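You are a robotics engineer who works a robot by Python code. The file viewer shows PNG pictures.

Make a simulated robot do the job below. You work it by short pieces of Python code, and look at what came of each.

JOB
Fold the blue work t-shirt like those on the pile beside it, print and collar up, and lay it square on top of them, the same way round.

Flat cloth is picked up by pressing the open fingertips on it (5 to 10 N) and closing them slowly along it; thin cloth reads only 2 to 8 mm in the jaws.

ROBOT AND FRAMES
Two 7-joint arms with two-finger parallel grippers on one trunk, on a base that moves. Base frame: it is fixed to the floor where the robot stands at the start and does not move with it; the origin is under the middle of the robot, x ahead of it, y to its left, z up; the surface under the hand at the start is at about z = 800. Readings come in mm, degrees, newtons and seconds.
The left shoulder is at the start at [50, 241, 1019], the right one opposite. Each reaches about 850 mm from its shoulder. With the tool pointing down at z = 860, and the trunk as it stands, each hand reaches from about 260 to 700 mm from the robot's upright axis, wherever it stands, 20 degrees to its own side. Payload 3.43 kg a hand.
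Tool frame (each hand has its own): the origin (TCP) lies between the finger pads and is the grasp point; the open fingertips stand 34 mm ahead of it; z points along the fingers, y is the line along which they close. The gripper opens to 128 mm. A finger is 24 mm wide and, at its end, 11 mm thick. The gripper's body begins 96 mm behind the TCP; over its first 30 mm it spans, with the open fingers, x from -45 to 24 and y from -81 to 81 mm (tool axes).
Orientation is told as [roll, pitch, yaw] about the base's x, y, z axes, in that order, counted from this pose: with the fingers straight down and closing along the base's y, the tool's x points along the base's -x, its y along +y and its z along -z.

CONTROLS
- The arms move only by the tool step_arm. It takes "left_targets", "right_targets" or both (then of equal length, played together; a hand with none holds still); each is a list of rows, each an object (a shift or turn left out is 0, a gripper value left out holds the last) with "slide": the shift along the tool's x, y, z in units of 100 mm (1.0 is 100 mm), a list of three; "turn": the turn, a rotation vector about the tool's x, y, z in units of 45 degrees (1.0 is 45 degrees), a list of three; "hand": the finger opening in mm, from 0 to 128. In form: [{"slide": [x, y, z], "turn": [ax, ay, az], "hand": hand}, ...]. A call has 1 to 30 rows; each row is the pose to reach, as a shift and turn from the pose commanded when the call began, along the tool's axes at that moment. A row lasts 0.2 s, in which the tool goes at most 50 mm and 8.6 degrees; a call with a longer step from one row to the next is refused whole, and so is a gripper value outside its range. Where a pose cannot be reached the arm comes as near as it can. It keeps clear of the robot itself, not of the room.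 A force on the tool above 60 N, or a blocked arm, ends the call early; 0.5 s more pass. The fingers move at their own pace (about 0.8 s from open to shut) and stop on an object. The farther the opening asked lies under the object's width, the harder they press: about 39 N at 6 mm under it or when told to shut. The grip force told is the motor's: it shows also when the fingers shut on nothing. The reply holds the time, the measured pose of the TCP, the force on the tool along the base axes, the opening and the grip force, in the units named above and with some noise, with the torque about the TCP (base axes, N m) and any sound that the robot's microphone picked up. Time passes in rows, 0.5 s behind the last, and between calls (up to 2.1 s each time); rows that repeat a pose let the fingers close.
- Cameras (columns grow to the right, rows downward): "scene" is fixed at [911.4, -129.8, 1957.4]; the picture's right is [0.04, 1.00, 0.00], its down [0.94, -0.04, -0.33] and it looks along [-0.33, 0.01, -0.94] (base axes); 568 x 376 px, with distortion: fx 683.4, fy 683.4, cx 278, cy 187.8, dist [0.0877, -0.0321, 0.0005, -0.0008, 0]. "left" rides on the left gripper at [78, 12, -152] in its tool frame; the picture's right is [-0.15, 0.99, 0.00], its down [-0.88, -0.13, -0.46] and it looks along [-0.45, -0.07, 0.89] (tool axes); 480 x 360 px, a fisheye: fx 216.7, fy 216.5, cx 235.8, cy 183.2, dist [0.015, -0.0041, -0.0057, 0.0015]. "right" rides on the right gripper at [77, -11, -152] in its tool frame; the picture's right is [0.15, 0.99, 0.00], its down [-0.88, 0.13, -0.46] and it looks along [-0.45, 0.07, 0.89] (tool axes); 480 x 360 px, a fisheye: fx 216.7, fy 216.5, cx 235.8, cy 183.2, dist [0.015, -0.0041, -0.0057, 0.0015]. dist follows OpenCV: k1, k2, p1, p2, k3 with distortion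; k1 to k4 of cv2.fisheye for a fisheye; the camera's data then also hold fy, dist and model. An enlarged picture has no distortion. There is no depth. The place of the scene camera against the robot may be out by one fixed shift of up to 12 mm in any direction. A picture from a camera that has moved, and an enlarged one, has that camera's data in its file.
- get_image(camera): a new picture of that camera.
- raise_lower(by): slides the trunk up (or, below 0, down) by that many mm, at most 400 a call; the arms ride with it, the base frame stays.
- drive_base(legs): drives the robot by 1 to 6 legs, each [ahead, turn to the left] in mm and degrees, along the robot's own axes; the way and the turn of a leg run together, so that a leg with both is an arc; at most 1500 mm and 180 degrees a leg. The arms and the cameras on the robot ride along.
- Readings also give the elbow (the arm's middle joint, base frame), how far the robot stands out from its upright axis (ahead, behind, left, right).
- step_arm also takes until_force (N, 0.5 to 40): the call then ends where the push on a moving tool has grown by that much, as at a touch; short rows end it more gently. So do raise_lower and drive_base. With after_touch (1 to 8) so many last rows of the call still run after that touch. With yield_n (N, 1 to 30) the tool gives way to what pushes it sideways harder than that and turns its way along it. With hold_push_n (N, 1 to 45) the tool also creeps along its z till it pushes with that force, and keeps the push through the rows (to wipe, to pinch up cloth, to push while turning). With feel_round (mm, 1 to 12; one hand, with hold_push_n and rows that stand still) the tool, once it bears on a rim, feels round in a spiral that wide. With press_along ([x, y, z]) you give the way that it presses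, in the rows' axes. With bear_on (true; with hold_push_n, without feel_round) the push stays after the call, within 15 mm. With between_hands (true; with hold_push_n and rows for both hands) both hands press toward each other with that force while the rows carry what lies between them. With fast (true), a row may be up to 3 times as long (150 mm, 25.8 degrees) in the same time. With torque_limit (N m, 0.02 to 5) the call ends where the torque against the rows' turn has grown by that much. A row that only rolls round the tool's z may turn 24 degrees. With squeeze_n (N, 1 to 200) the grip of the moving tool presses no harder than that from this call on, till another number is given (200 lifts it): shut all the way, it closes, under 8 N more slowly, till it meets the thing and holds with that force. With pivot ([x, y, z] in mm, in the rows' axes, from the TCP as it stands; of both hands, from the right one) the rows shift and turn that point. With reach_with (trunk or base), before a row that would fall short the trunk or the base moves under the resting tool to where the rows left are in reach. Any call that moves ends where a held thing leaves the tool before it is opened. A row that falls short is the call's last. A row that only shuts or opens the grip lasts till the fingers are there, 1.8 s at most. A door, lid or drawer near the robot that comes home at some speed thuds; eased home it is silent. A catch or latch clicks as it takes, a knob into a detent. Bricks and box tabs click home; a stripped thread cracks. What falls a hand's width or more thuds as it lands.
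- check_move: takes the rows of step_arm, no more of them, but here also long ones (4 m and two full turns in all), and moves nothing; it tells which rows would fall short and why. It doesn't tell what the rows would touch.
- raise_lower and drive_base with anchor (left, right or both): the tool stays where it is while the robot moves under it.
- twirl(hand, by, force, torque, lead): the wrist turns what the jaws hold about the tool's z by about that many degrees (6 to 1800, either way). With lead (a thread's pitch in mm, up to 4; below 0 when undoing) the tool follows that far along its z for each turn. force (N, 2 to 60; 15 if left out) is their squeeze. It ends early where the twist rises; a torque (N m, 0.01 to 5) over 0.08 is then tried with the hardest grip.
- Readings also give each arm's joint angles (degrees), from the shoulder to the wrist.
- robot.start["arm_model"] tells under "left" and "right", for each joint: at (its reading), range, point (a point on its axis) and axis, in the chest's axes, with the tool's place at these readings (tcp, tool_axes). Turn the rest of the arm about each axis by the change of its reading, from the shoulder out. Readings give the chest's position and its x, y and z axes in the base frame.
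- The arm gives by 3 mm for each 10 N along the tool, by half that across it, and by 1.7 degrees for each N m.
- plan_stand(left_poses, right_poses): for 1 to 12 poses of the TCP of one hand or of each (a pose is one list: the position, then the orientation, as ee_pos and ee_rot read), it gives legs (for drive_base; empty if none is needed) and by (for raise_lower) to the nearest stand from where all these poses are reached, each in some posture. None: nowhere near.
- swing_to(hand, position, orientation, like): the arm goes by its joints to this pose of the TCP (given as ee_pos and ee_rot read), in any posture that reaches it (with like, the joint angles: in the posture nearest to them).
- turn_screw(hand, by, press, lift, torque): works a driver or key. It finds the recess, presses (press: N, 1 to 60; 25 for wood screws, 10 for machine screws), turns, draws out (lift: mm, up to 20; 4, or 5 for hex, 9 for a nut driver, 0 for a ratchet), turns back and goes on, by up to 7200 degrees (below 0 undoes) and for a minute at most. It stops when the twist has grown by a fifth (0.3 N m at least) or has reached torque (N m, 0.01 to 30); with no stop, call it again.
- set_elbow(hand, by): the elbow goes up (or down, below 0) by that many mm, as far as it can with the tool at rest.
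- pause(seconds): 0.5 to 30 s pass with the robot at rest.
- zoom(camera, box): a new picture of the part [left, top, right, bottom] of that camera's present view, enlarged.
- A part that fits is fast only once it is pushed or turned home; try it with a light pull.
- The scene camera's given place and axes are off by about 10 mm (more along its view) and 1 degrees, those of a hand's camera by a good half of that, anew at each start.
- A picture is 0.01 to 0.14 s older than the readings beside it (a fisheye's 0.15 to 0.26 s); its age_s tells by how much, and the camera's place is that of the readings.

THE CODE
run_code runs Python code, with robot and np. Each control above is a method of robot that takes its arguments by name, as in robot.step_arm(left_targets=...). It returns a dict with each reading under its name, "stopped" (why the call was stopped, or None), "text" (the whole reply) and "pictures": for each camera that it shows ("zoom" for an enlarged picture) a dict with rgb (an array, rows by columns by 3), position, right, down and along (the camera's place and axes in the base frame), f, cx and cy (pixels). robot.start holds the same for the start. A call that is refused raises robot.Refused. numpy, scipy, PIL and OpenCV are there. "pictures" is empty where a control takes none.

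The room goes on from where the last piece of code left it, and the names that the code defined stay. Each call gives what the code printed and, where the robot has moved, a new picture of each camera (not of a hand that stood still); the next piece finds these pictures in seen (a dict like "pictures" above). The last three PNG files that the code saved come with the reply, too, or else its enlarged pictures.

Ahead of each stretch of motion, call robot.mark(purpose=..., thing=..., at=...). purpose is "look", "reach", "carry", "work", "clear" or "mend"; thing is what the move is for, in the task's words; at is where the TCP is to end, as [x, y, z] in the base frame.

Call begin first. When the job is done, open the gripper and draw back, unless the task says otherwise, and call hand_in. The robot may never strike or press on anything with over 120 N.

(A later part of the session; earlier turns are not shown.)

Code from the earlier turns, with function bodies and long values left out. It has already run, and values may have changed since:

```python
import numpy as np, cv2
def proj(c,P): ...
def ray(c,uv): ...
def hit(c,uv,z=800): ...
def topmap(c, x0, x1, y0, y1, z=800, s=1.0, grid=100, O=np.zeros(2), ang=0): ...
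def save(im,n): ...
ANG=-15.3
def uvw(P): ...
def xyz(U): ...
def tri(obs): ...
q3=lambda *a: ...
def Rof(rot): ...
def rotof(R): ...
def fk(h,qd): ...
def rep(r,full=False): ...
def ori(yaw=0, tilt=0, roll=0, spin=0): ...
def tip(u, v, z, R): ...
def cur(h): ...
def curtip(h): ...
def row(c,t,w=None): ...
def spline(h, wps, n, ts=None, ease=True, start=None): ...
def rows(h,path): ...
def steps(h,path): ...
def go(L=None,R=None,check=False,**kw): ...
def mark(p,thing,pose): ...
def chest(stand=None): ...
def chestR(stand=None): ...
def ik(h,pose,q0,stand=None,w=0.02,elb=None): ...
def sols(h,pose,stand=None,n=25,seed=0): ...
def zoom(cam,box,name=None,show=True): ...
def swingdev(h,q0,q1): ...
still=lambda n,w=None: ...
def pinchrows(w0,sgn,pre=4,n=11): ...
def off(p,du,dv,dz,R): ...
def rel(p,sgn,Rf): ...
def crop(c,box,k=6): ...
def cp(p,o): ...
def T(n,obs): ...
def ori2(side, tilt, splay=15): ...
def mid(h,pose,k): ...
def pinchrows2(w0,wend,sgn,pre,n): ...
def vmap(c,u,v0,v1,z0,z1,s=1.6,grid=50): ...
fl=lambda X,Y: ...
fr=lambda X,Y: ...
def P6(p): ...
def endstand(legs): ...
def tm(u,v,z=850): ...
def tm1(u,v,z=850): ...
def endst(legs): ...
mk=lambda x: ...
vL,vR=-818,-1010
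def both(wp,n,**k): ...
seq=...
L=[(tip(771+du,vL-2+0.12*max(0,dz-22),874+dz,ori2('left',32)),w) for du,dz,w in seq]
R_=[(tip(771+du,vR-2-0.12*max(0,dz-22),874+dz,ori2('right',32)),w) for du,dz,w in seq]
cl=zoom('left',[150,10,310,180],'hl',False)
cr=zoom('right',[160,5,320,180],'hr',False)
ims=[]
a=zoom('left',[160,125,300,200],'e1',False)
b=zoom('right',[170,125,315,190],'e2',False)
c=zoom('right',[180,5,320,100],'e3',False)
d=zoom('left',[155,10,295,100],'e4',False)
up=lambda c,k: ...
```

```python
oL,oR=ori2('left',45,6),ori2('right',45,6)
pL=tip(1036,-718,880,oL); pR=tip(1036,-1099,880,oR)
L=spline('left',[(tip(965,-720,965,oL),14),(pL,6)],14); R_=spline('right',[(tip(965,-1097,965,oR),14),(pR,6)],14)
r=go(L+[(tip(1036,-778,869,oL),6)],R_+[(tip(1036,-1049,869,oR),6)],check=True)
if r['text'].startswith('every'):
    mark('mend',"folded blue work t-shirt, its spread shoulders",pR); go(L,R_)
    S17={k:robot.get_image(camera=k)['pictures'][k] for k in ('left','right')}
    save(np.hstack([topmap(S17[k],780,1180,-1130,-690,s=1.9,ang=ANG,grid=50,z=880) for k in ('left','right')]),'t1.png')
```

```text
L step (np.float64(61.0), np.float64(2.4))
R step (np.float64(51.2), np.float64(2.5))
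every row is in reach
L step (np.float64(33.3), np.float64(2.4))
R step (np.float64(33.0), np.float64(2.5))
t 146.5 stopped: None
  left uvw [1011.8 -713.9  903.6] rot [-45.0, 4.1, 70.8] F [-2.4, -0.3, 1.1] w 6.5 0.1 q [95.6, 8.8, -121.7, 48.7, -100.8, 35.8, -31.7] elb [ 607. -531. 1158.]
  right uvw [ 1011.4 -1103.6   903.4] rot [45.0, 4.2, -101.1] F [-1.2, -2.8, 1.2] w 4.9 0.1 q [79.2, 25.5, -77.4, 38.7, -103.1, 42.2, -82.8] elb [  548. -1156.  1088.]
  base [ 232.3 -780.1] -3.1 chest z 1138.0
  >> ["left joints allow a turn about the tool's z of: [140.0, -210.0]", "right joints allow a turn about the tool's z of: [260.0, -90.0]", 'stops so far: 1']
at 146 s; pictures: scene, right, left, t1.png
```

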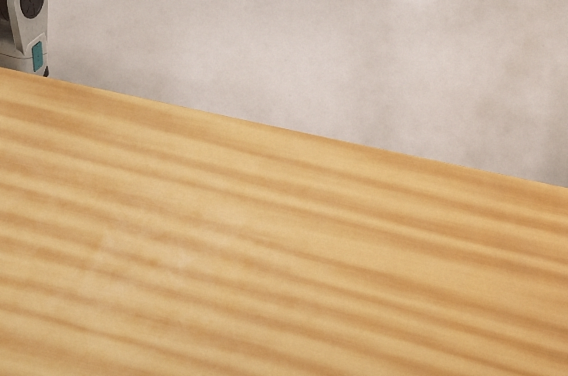

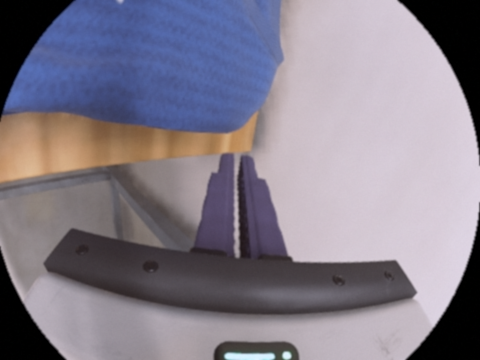

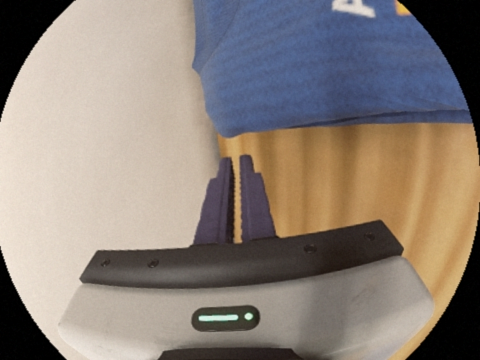

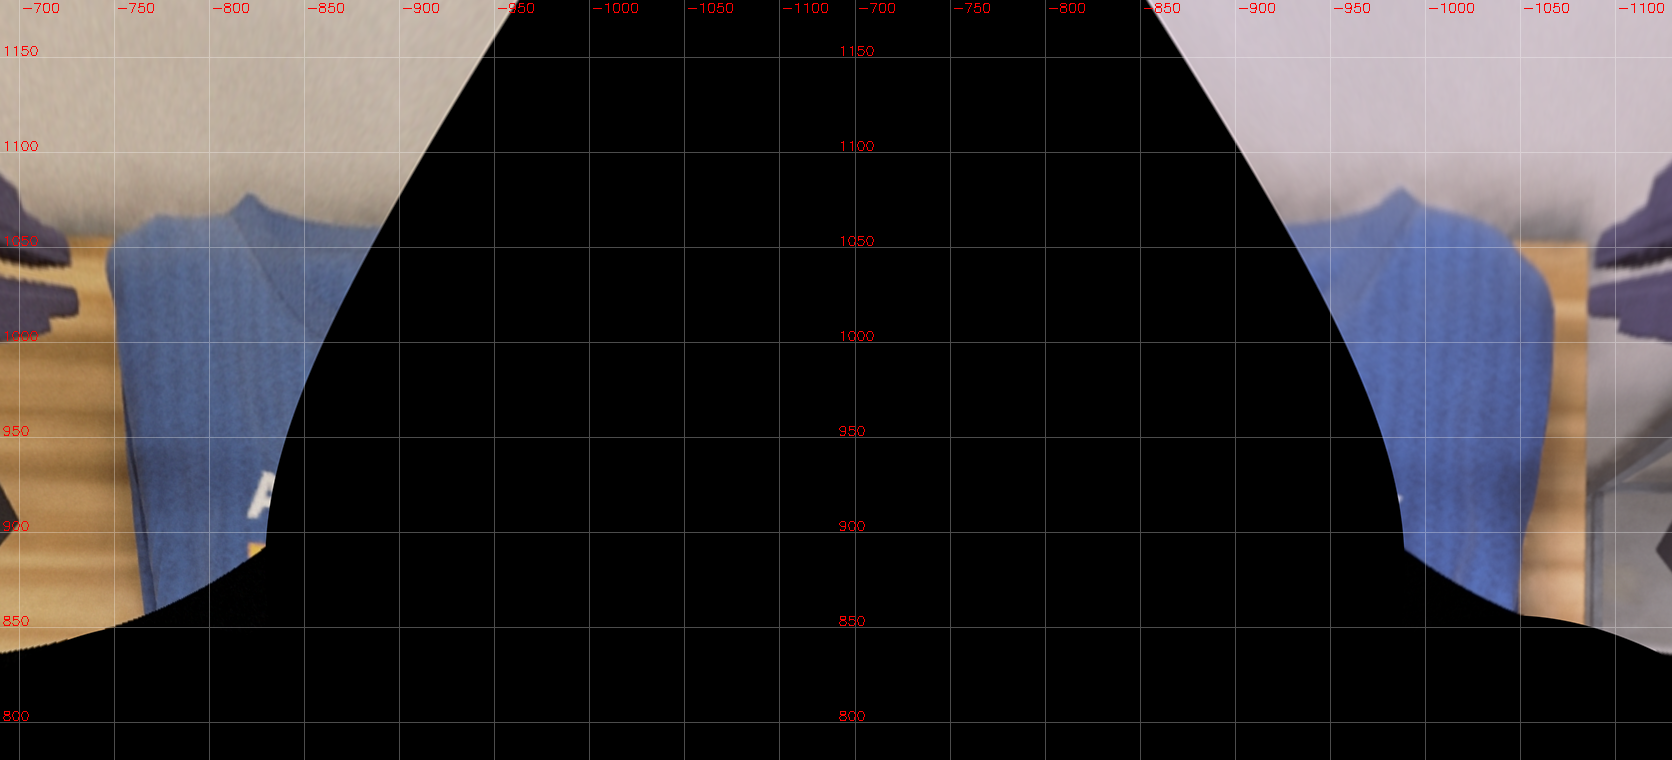

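```python
L=spline('left',[(tip(1032,-735,872,oL),None),(tip(1030,-780,869,oL),None)],12,ease=False)
R_=spline('right',[(tip(1024,-1083,872,oR),None),(tip(1020,-1048,869,oR),None)],12,ease=False)
mark('mend',"folded blue work t-shirt, pat its shoulders in",R_[-1][0]); go(L,R_,until_force=7)
print(curtip('left'),curtip('right'))
a=zoom('left',[150,0,380,200],'e1',False); b=zoom('right',[100,0,330,200],'e2',False)
save(np.hstack([up(a,-1),up(b,1)]),'t1.png')
```

```text
L step (np.float64(5.7), np.float64(0.1))
R step (np.float64(5.2), np.float64(0.1))
t 149.4 stopped: stopped in row 11 (left hand): the force on the tool changed by as much as was asked; the commanded pose now lies on the row's line, as far along as the tool got
  left uvw [1006.5 -760.9  894. ] rot [-45.3, 4.4, 70.3] F [0.2, 0.9, 2.2] w 6.5 0.0 q [93.2, 2.3, -121.1, 43.7, -102.0, 36.7, -29.4] elb [ 607. -566. 1145.]
  right uvw [  996.1 -1065.1   894.1] rot [45.5, 4.2, -101.1] F [-1.9, -2.2, 1.1] w 4.9 0.0 q [78.2, 28.0, -81.0, 50.7, -111.8, 41.5, -67.7] elb [  541. -1169.  1083.]
  base [ 232.3 -780.1] -3.1 chest z 1137.9
  >> ["left joints allow a turn about the tool's z of: [140.0, -210.0]", "right joints allow a turn about the tool's z of: [270.0, -100.0]", 'stops so far: 1', "stopped in row 11 (left hand): the force on the tool changed by as much as was asked; the commanded pose now lies on the row's line, as far along as the tool got"]
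[1030.4 -764.6  870.2] [ 1020.1 -1061.6   870.3]
1.31 times; it has an f, cx and cy of its own
1.33 times; it has an f, cx and cy of its own
at 150 s; pictures: scene, right, left, t1.png
```

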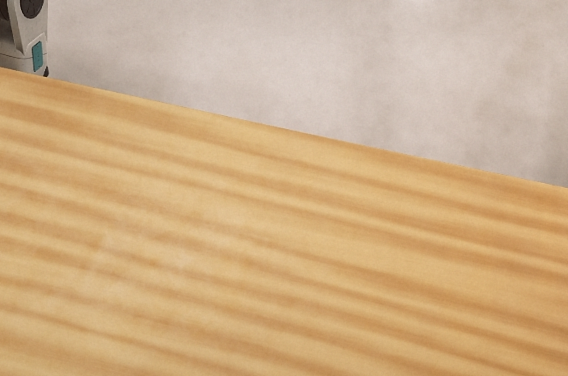

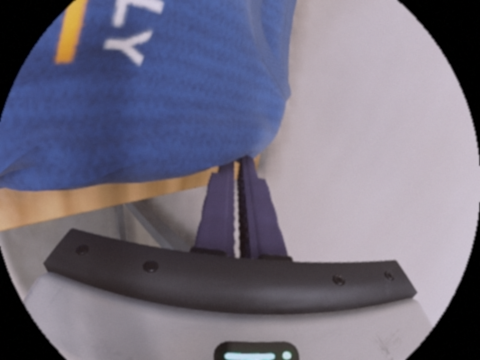

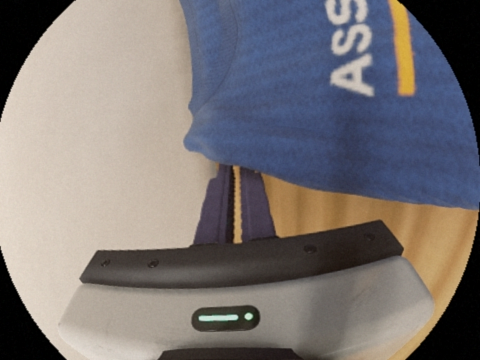

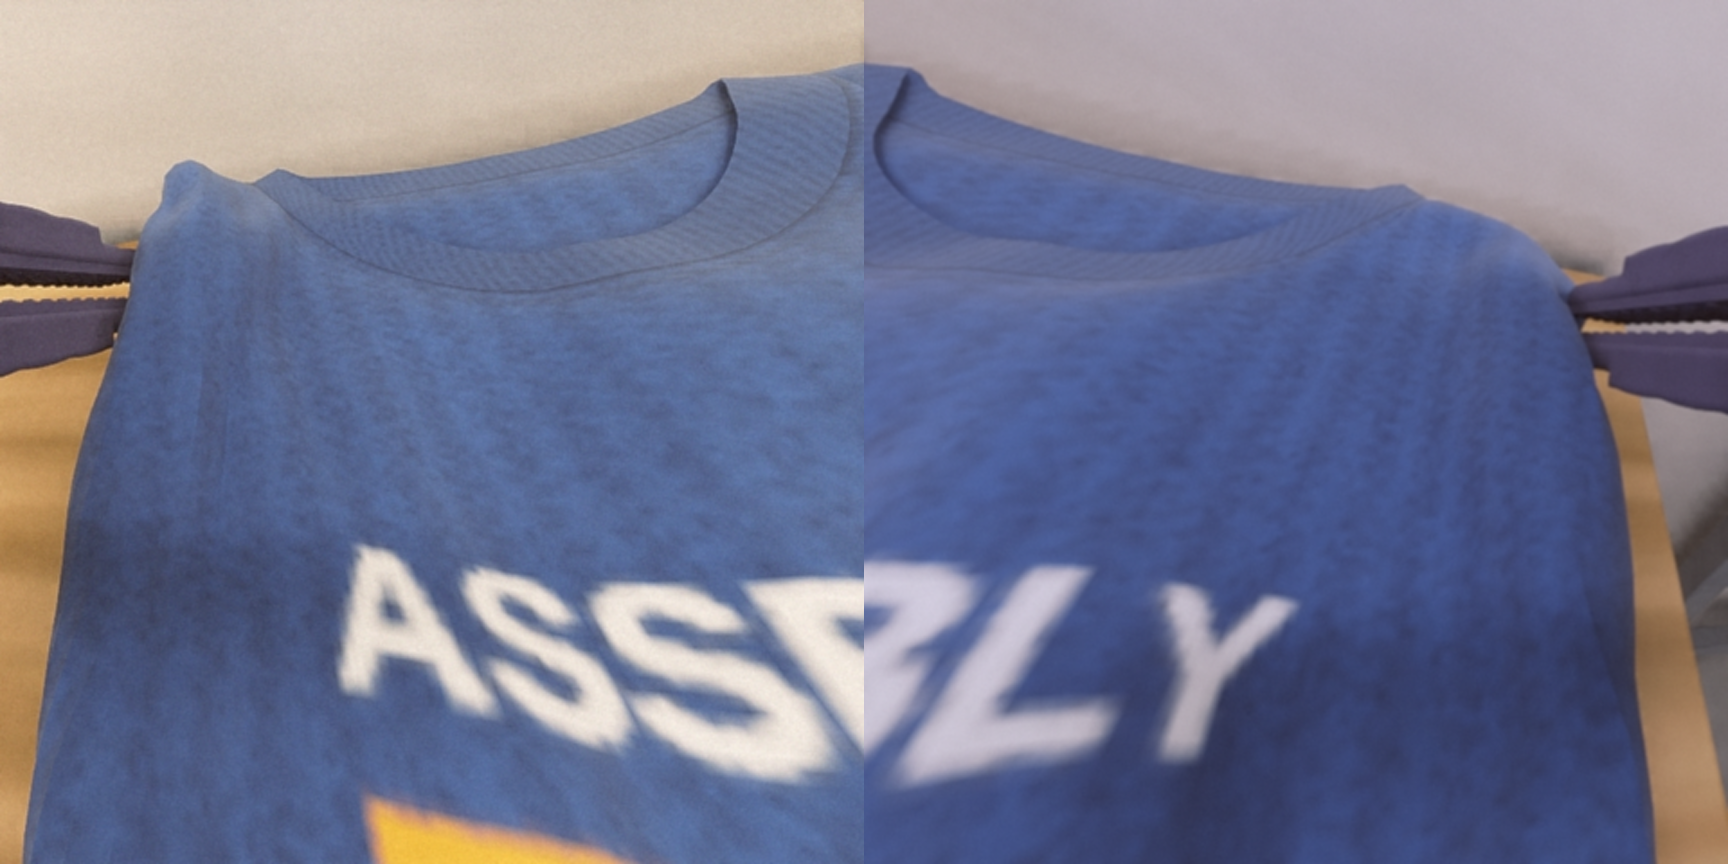

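```python
L=spline('left',[(tip(1030,-768,876,oL),None),(tip(1030,-779,879,oL),None)],6,ease=False)
R_=spline('right',[(tip(1020,-1057,874,oR),None),(tip(1020,-1045,877,oR),None)],6,ease=False)
mark('mend',"folded blue work t-shirt, pat its shoulders in",R_[-1][0]); go(L,R_,until_force=8)
print(curtip('left'),curtip('right'))
a=zoom('left',[150,0,380,200],'e1',False); b=zoom('right',[100,0,330,200],'e2',False)
save(np.hstack([up(a,-1),up(b,1)]),'t1.png')
```

```text
L step (np.float64(3.6), np.float64(0.2))
R step (np.float64(3.2), np.float64(0.2))
t 151.3 stopped: None
  left uvw [1005.3 -774.4  901.7] rot [-45.2, 4.5, 70.4] F [0.1, 1.5, 1.4] w 6.5 0.0 q [93.5, 0.4, -120.3, 42.1, -101.2, 38.1, -30.0] elb [ 607. -576. 1147.]
  right uvw [  995.9 -1048.2   900.5] rot [45.0, 4.1, -101.2] F [0.3, -2.4, 0.3] w 4.9 0.1 q [79.2, 26.7, -81.6, 51.6, -113.3, 43.2, -64.9] elb [  544. -1163.  1087.]
  base [ 232.3 -780.1] -3.1 chest z 1138.0
  >> ["left joints allow a turn about the tool's z of: [140.0, -210.0]", "right joints allow a turn about the tool's z of: [260.0, -110.0]", 'stops so far: 1']
[1029.2 -778.1  877.8] [ 1019.7 -1044.7   876.5]
1.31 times; it has an f, cx and cy of its own
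1.33 times; it has an f, cx and cy of its own
at 151 s; pictures: scene, right, left, t1.png
```

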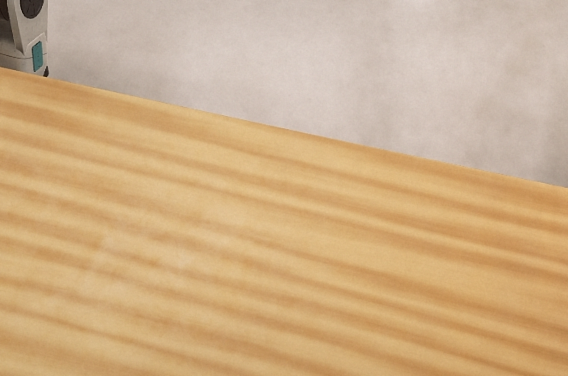

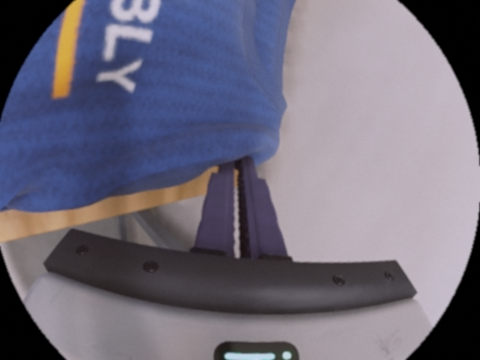

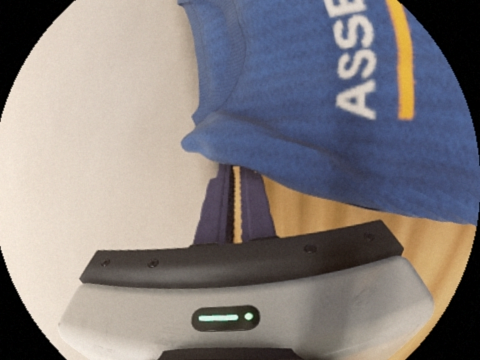

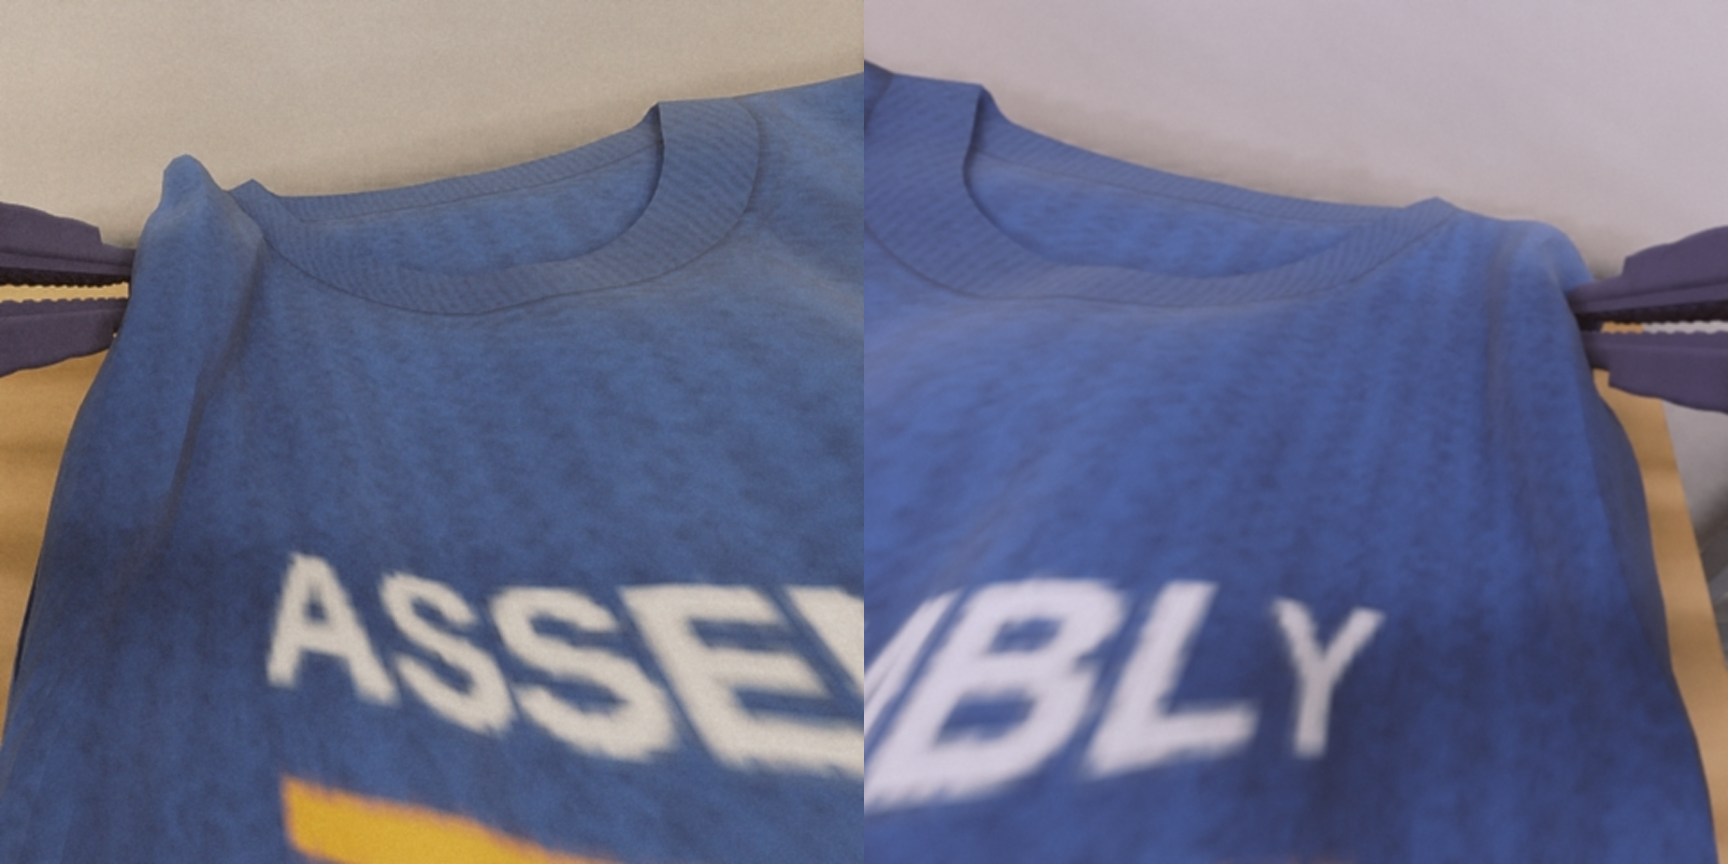

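```python
fL,fR=ori2('left',32,12),ori2('right',32,12)
L=spline('left',[(tip(1028,-728,880,oL),6),(tip(975,-718,945,oL),30),(tip(750,-750,1090,fL),100)],20,ts=[0,.3,.52,1])
R_=spline('right',[(tip(1018,-1090,879,oR),6),(tip(968,-1100,945,oR),30),(tip(750,-1075,1090,fR),100)],20,ts=[0,.3,.52,1])
r=go(L,R_,check=True)
mark('clear',"folded blue work t-shirt",R_[-1][0]); go(L,R_)
cl=zoom('left',[150,0,310,170],'hl',False); cr=zoom('right',[160,0,320,170],'hr',False)
save(np.hstack([up(cl,-1),up(cr,1)]),'t2.png')
ims=[]
for c in (cl,cr):
    im=topmap(c,680,1180,-1120,-700,s=1.9,ang=ANG,grid=50,z=880)
    cv2.rectangle(im,(int((-700+778)*1.9),int((1180-1080)*1.9)),(int((-700+1048)*1.9),int((1180-745)*1.9)),(0,255,0),1); ims.append(im)
save(np.hstack(ims),'t1.png')
```

```text
L step (np.float64(31.3), np.float64(2.0))
R step (np.float64(30.6), np.float64(2.0))
every row is in reach
L step (np.float64(31.3), np.float64(2.0))
R step (np.float64(30.6), np.float64(2.0))
t 155.8 stopped: None
  left uvw [ 732.5 -744.3 1119.2] rot [-32.7, 9.7, 68.2] F [-0.9, -2.4, -0.1] w 99.9 0.1 q [134.9, 30.4, -109.0, 108.3, -80.9, 65.2, -13.1] elb [ 505. -414. 1329.]
  right uvw [  732.9 -1083.3  1118.2] rot [32.6, 10.0, -98.9] F [-0.3, -1.1, -0.1] w 99.9 0.1 q [99.3, 63.2, -68.0, 106.5, -88.6, 85.8, -51.8] elb [  408. -1301.  1171.]
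  base [ 232.3 -780.1] -3.1 chest z 1138.5
  >> ["left joints allow a turn about the tool's z of: [160.0, -210.0]", "right joints allow a turn about the tool's z of: [220.0, -120.0]", 'stops so far: 1']
1.93 times; it has an f, cx and cy of its own
1.94 times; it has an f, cx and cy of its own
at 156 s; pictures: scene, right, left, t2.png, t1.png
```

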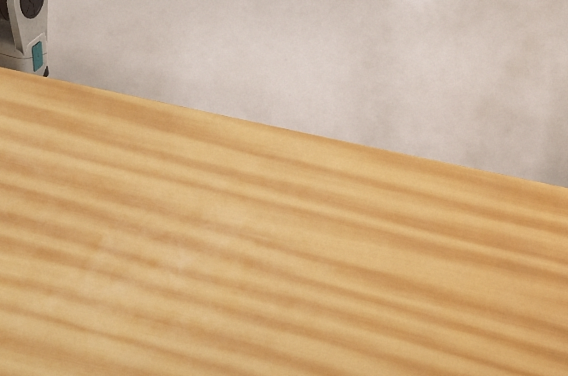

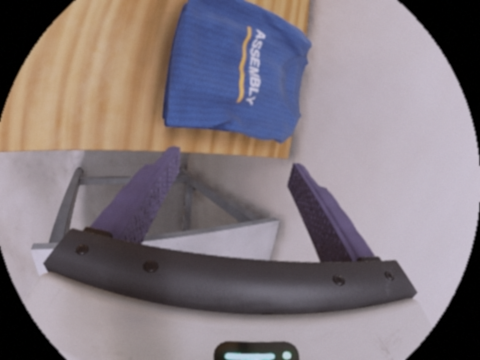

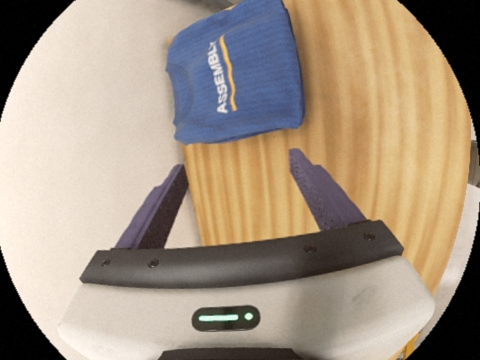

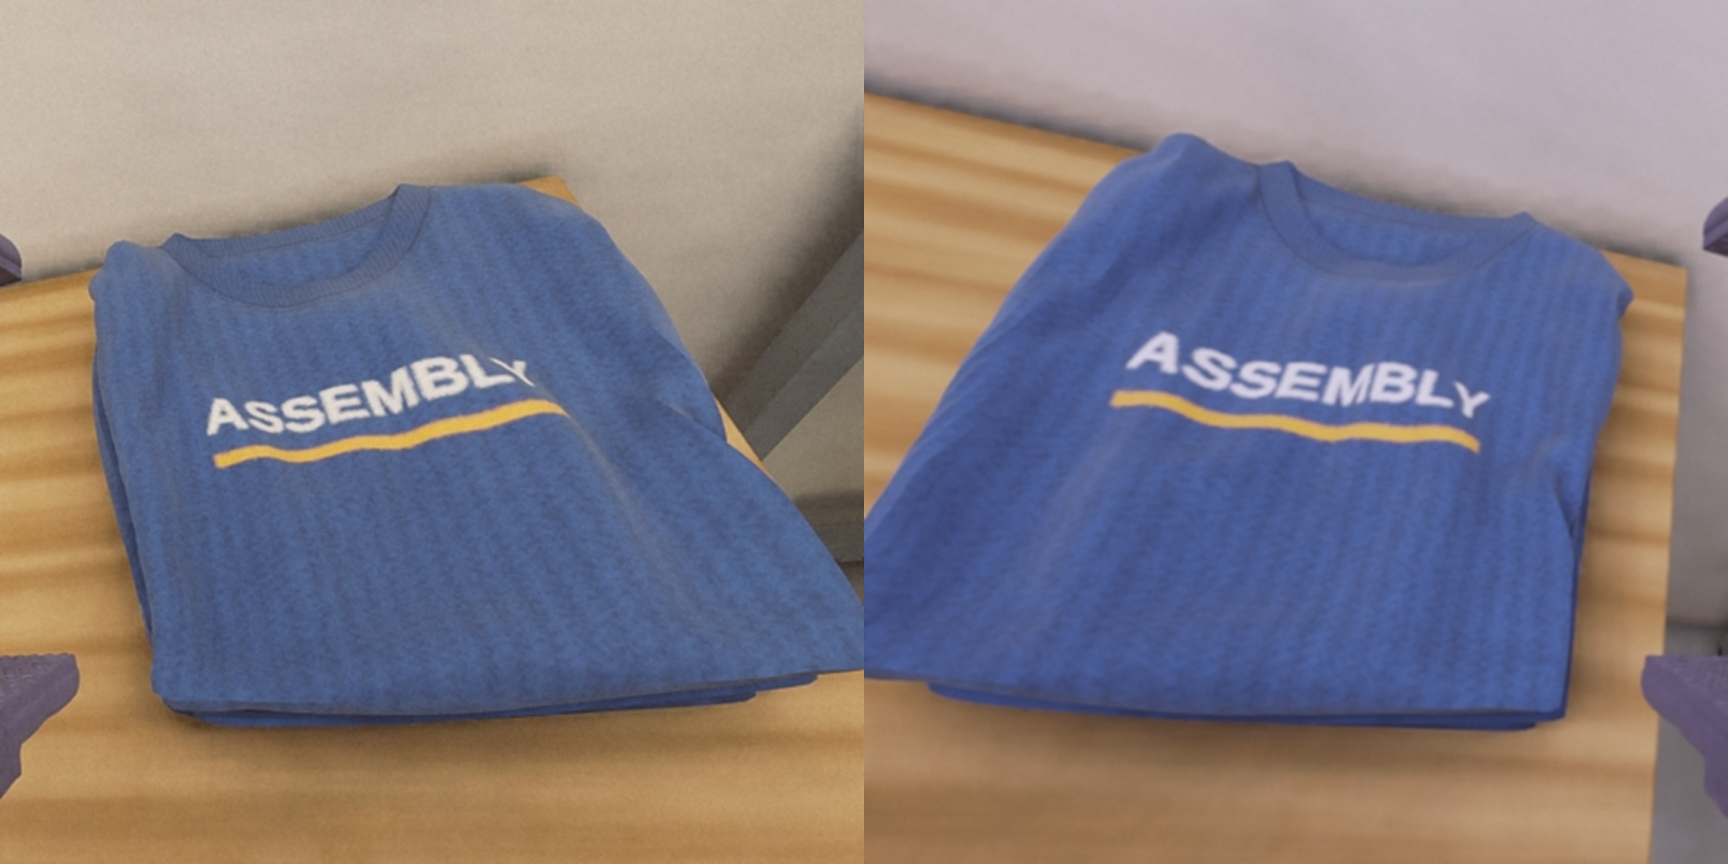

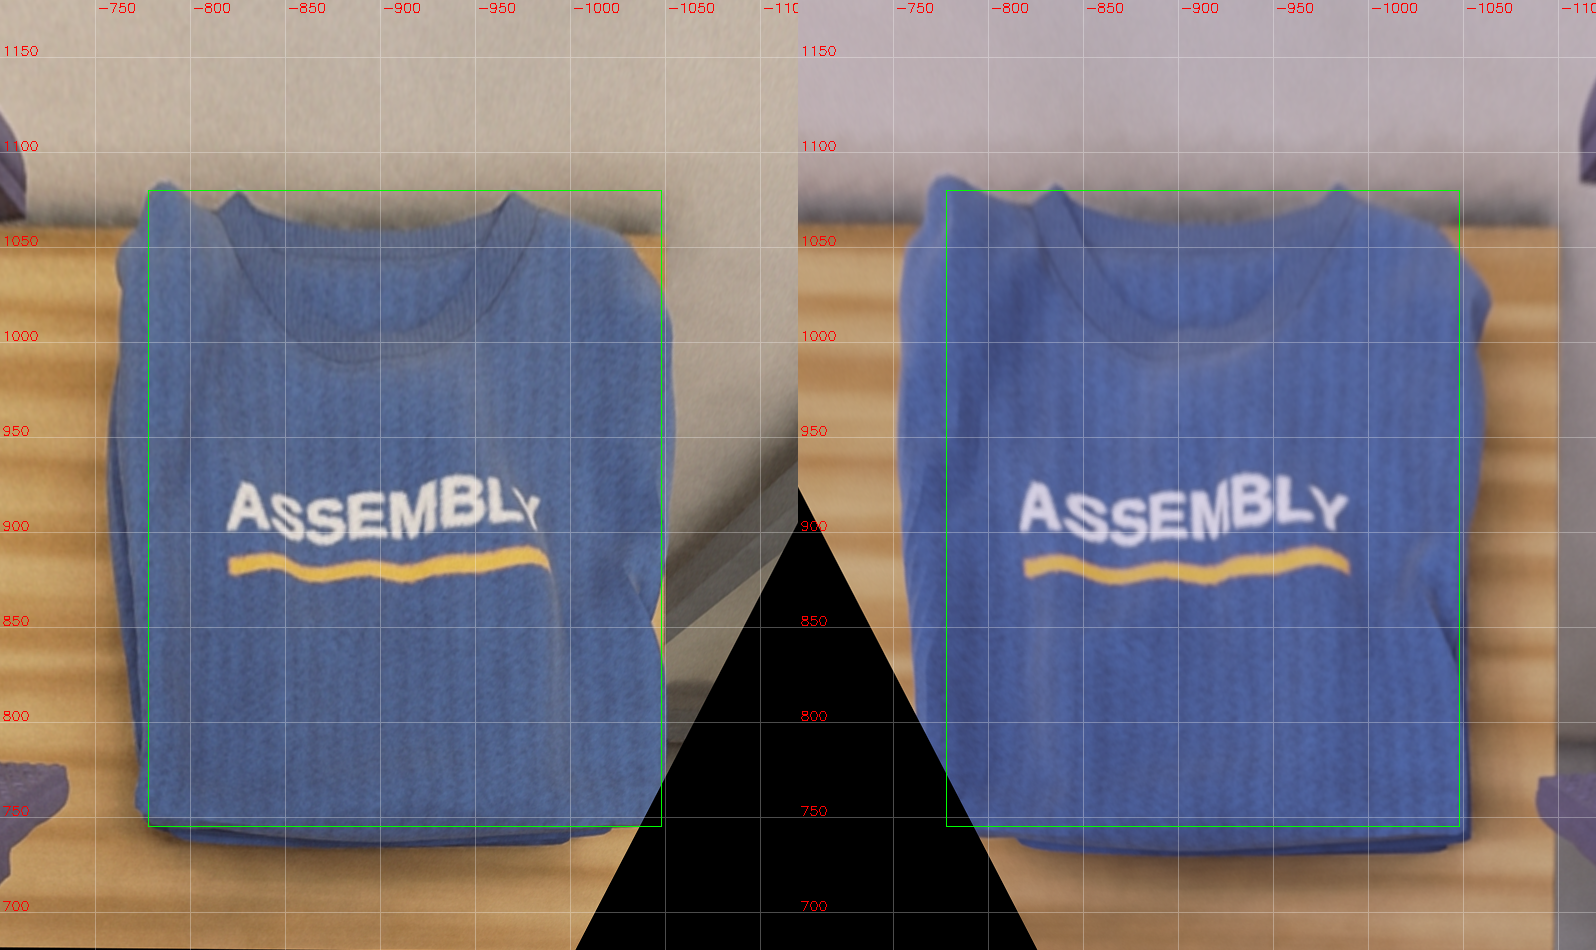

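```python
T('bar left',[(cl,fl(215,461)),(cr,fr(1112,399))])
T('bar right',[(cl,fl(566,411)),(cr,fr(1479,449))])
T('collar tip L',[(cl,fl(176,233)),(cr,fr(1287,160))])
T('collar tip R',[(cl,fl(401,184)),(cr,fr(1526,213))])
T('shoulder L',[(cl,fl(122,241)),(cr,fr(1180,133))])
T('pile low right corner',[(cl,fl(755,698)),(cr,fr(1534,727))])
im=robot.get_image(camera='left'); print(im['text'])
```

```text
bar left [ 879. -820.  882.] [0.9, 0.9]
bar right [ 882. -990.  878.] [0.8, 0.8]
collar tip L [1099. -828.  865.] [1.4, 1.4]
collar tip R [1109. -982.  856.] [1.2, 1.2]
shoulder L [1060. -789.  900.] [1.1, 1.1]
pile low right corner [  756. -1042.   803.] [2.1, 2.1]
taken
at 156 s; pictures: none, as the robot has not moved
```

Request:
hand_in()

```text
Handed in.
```

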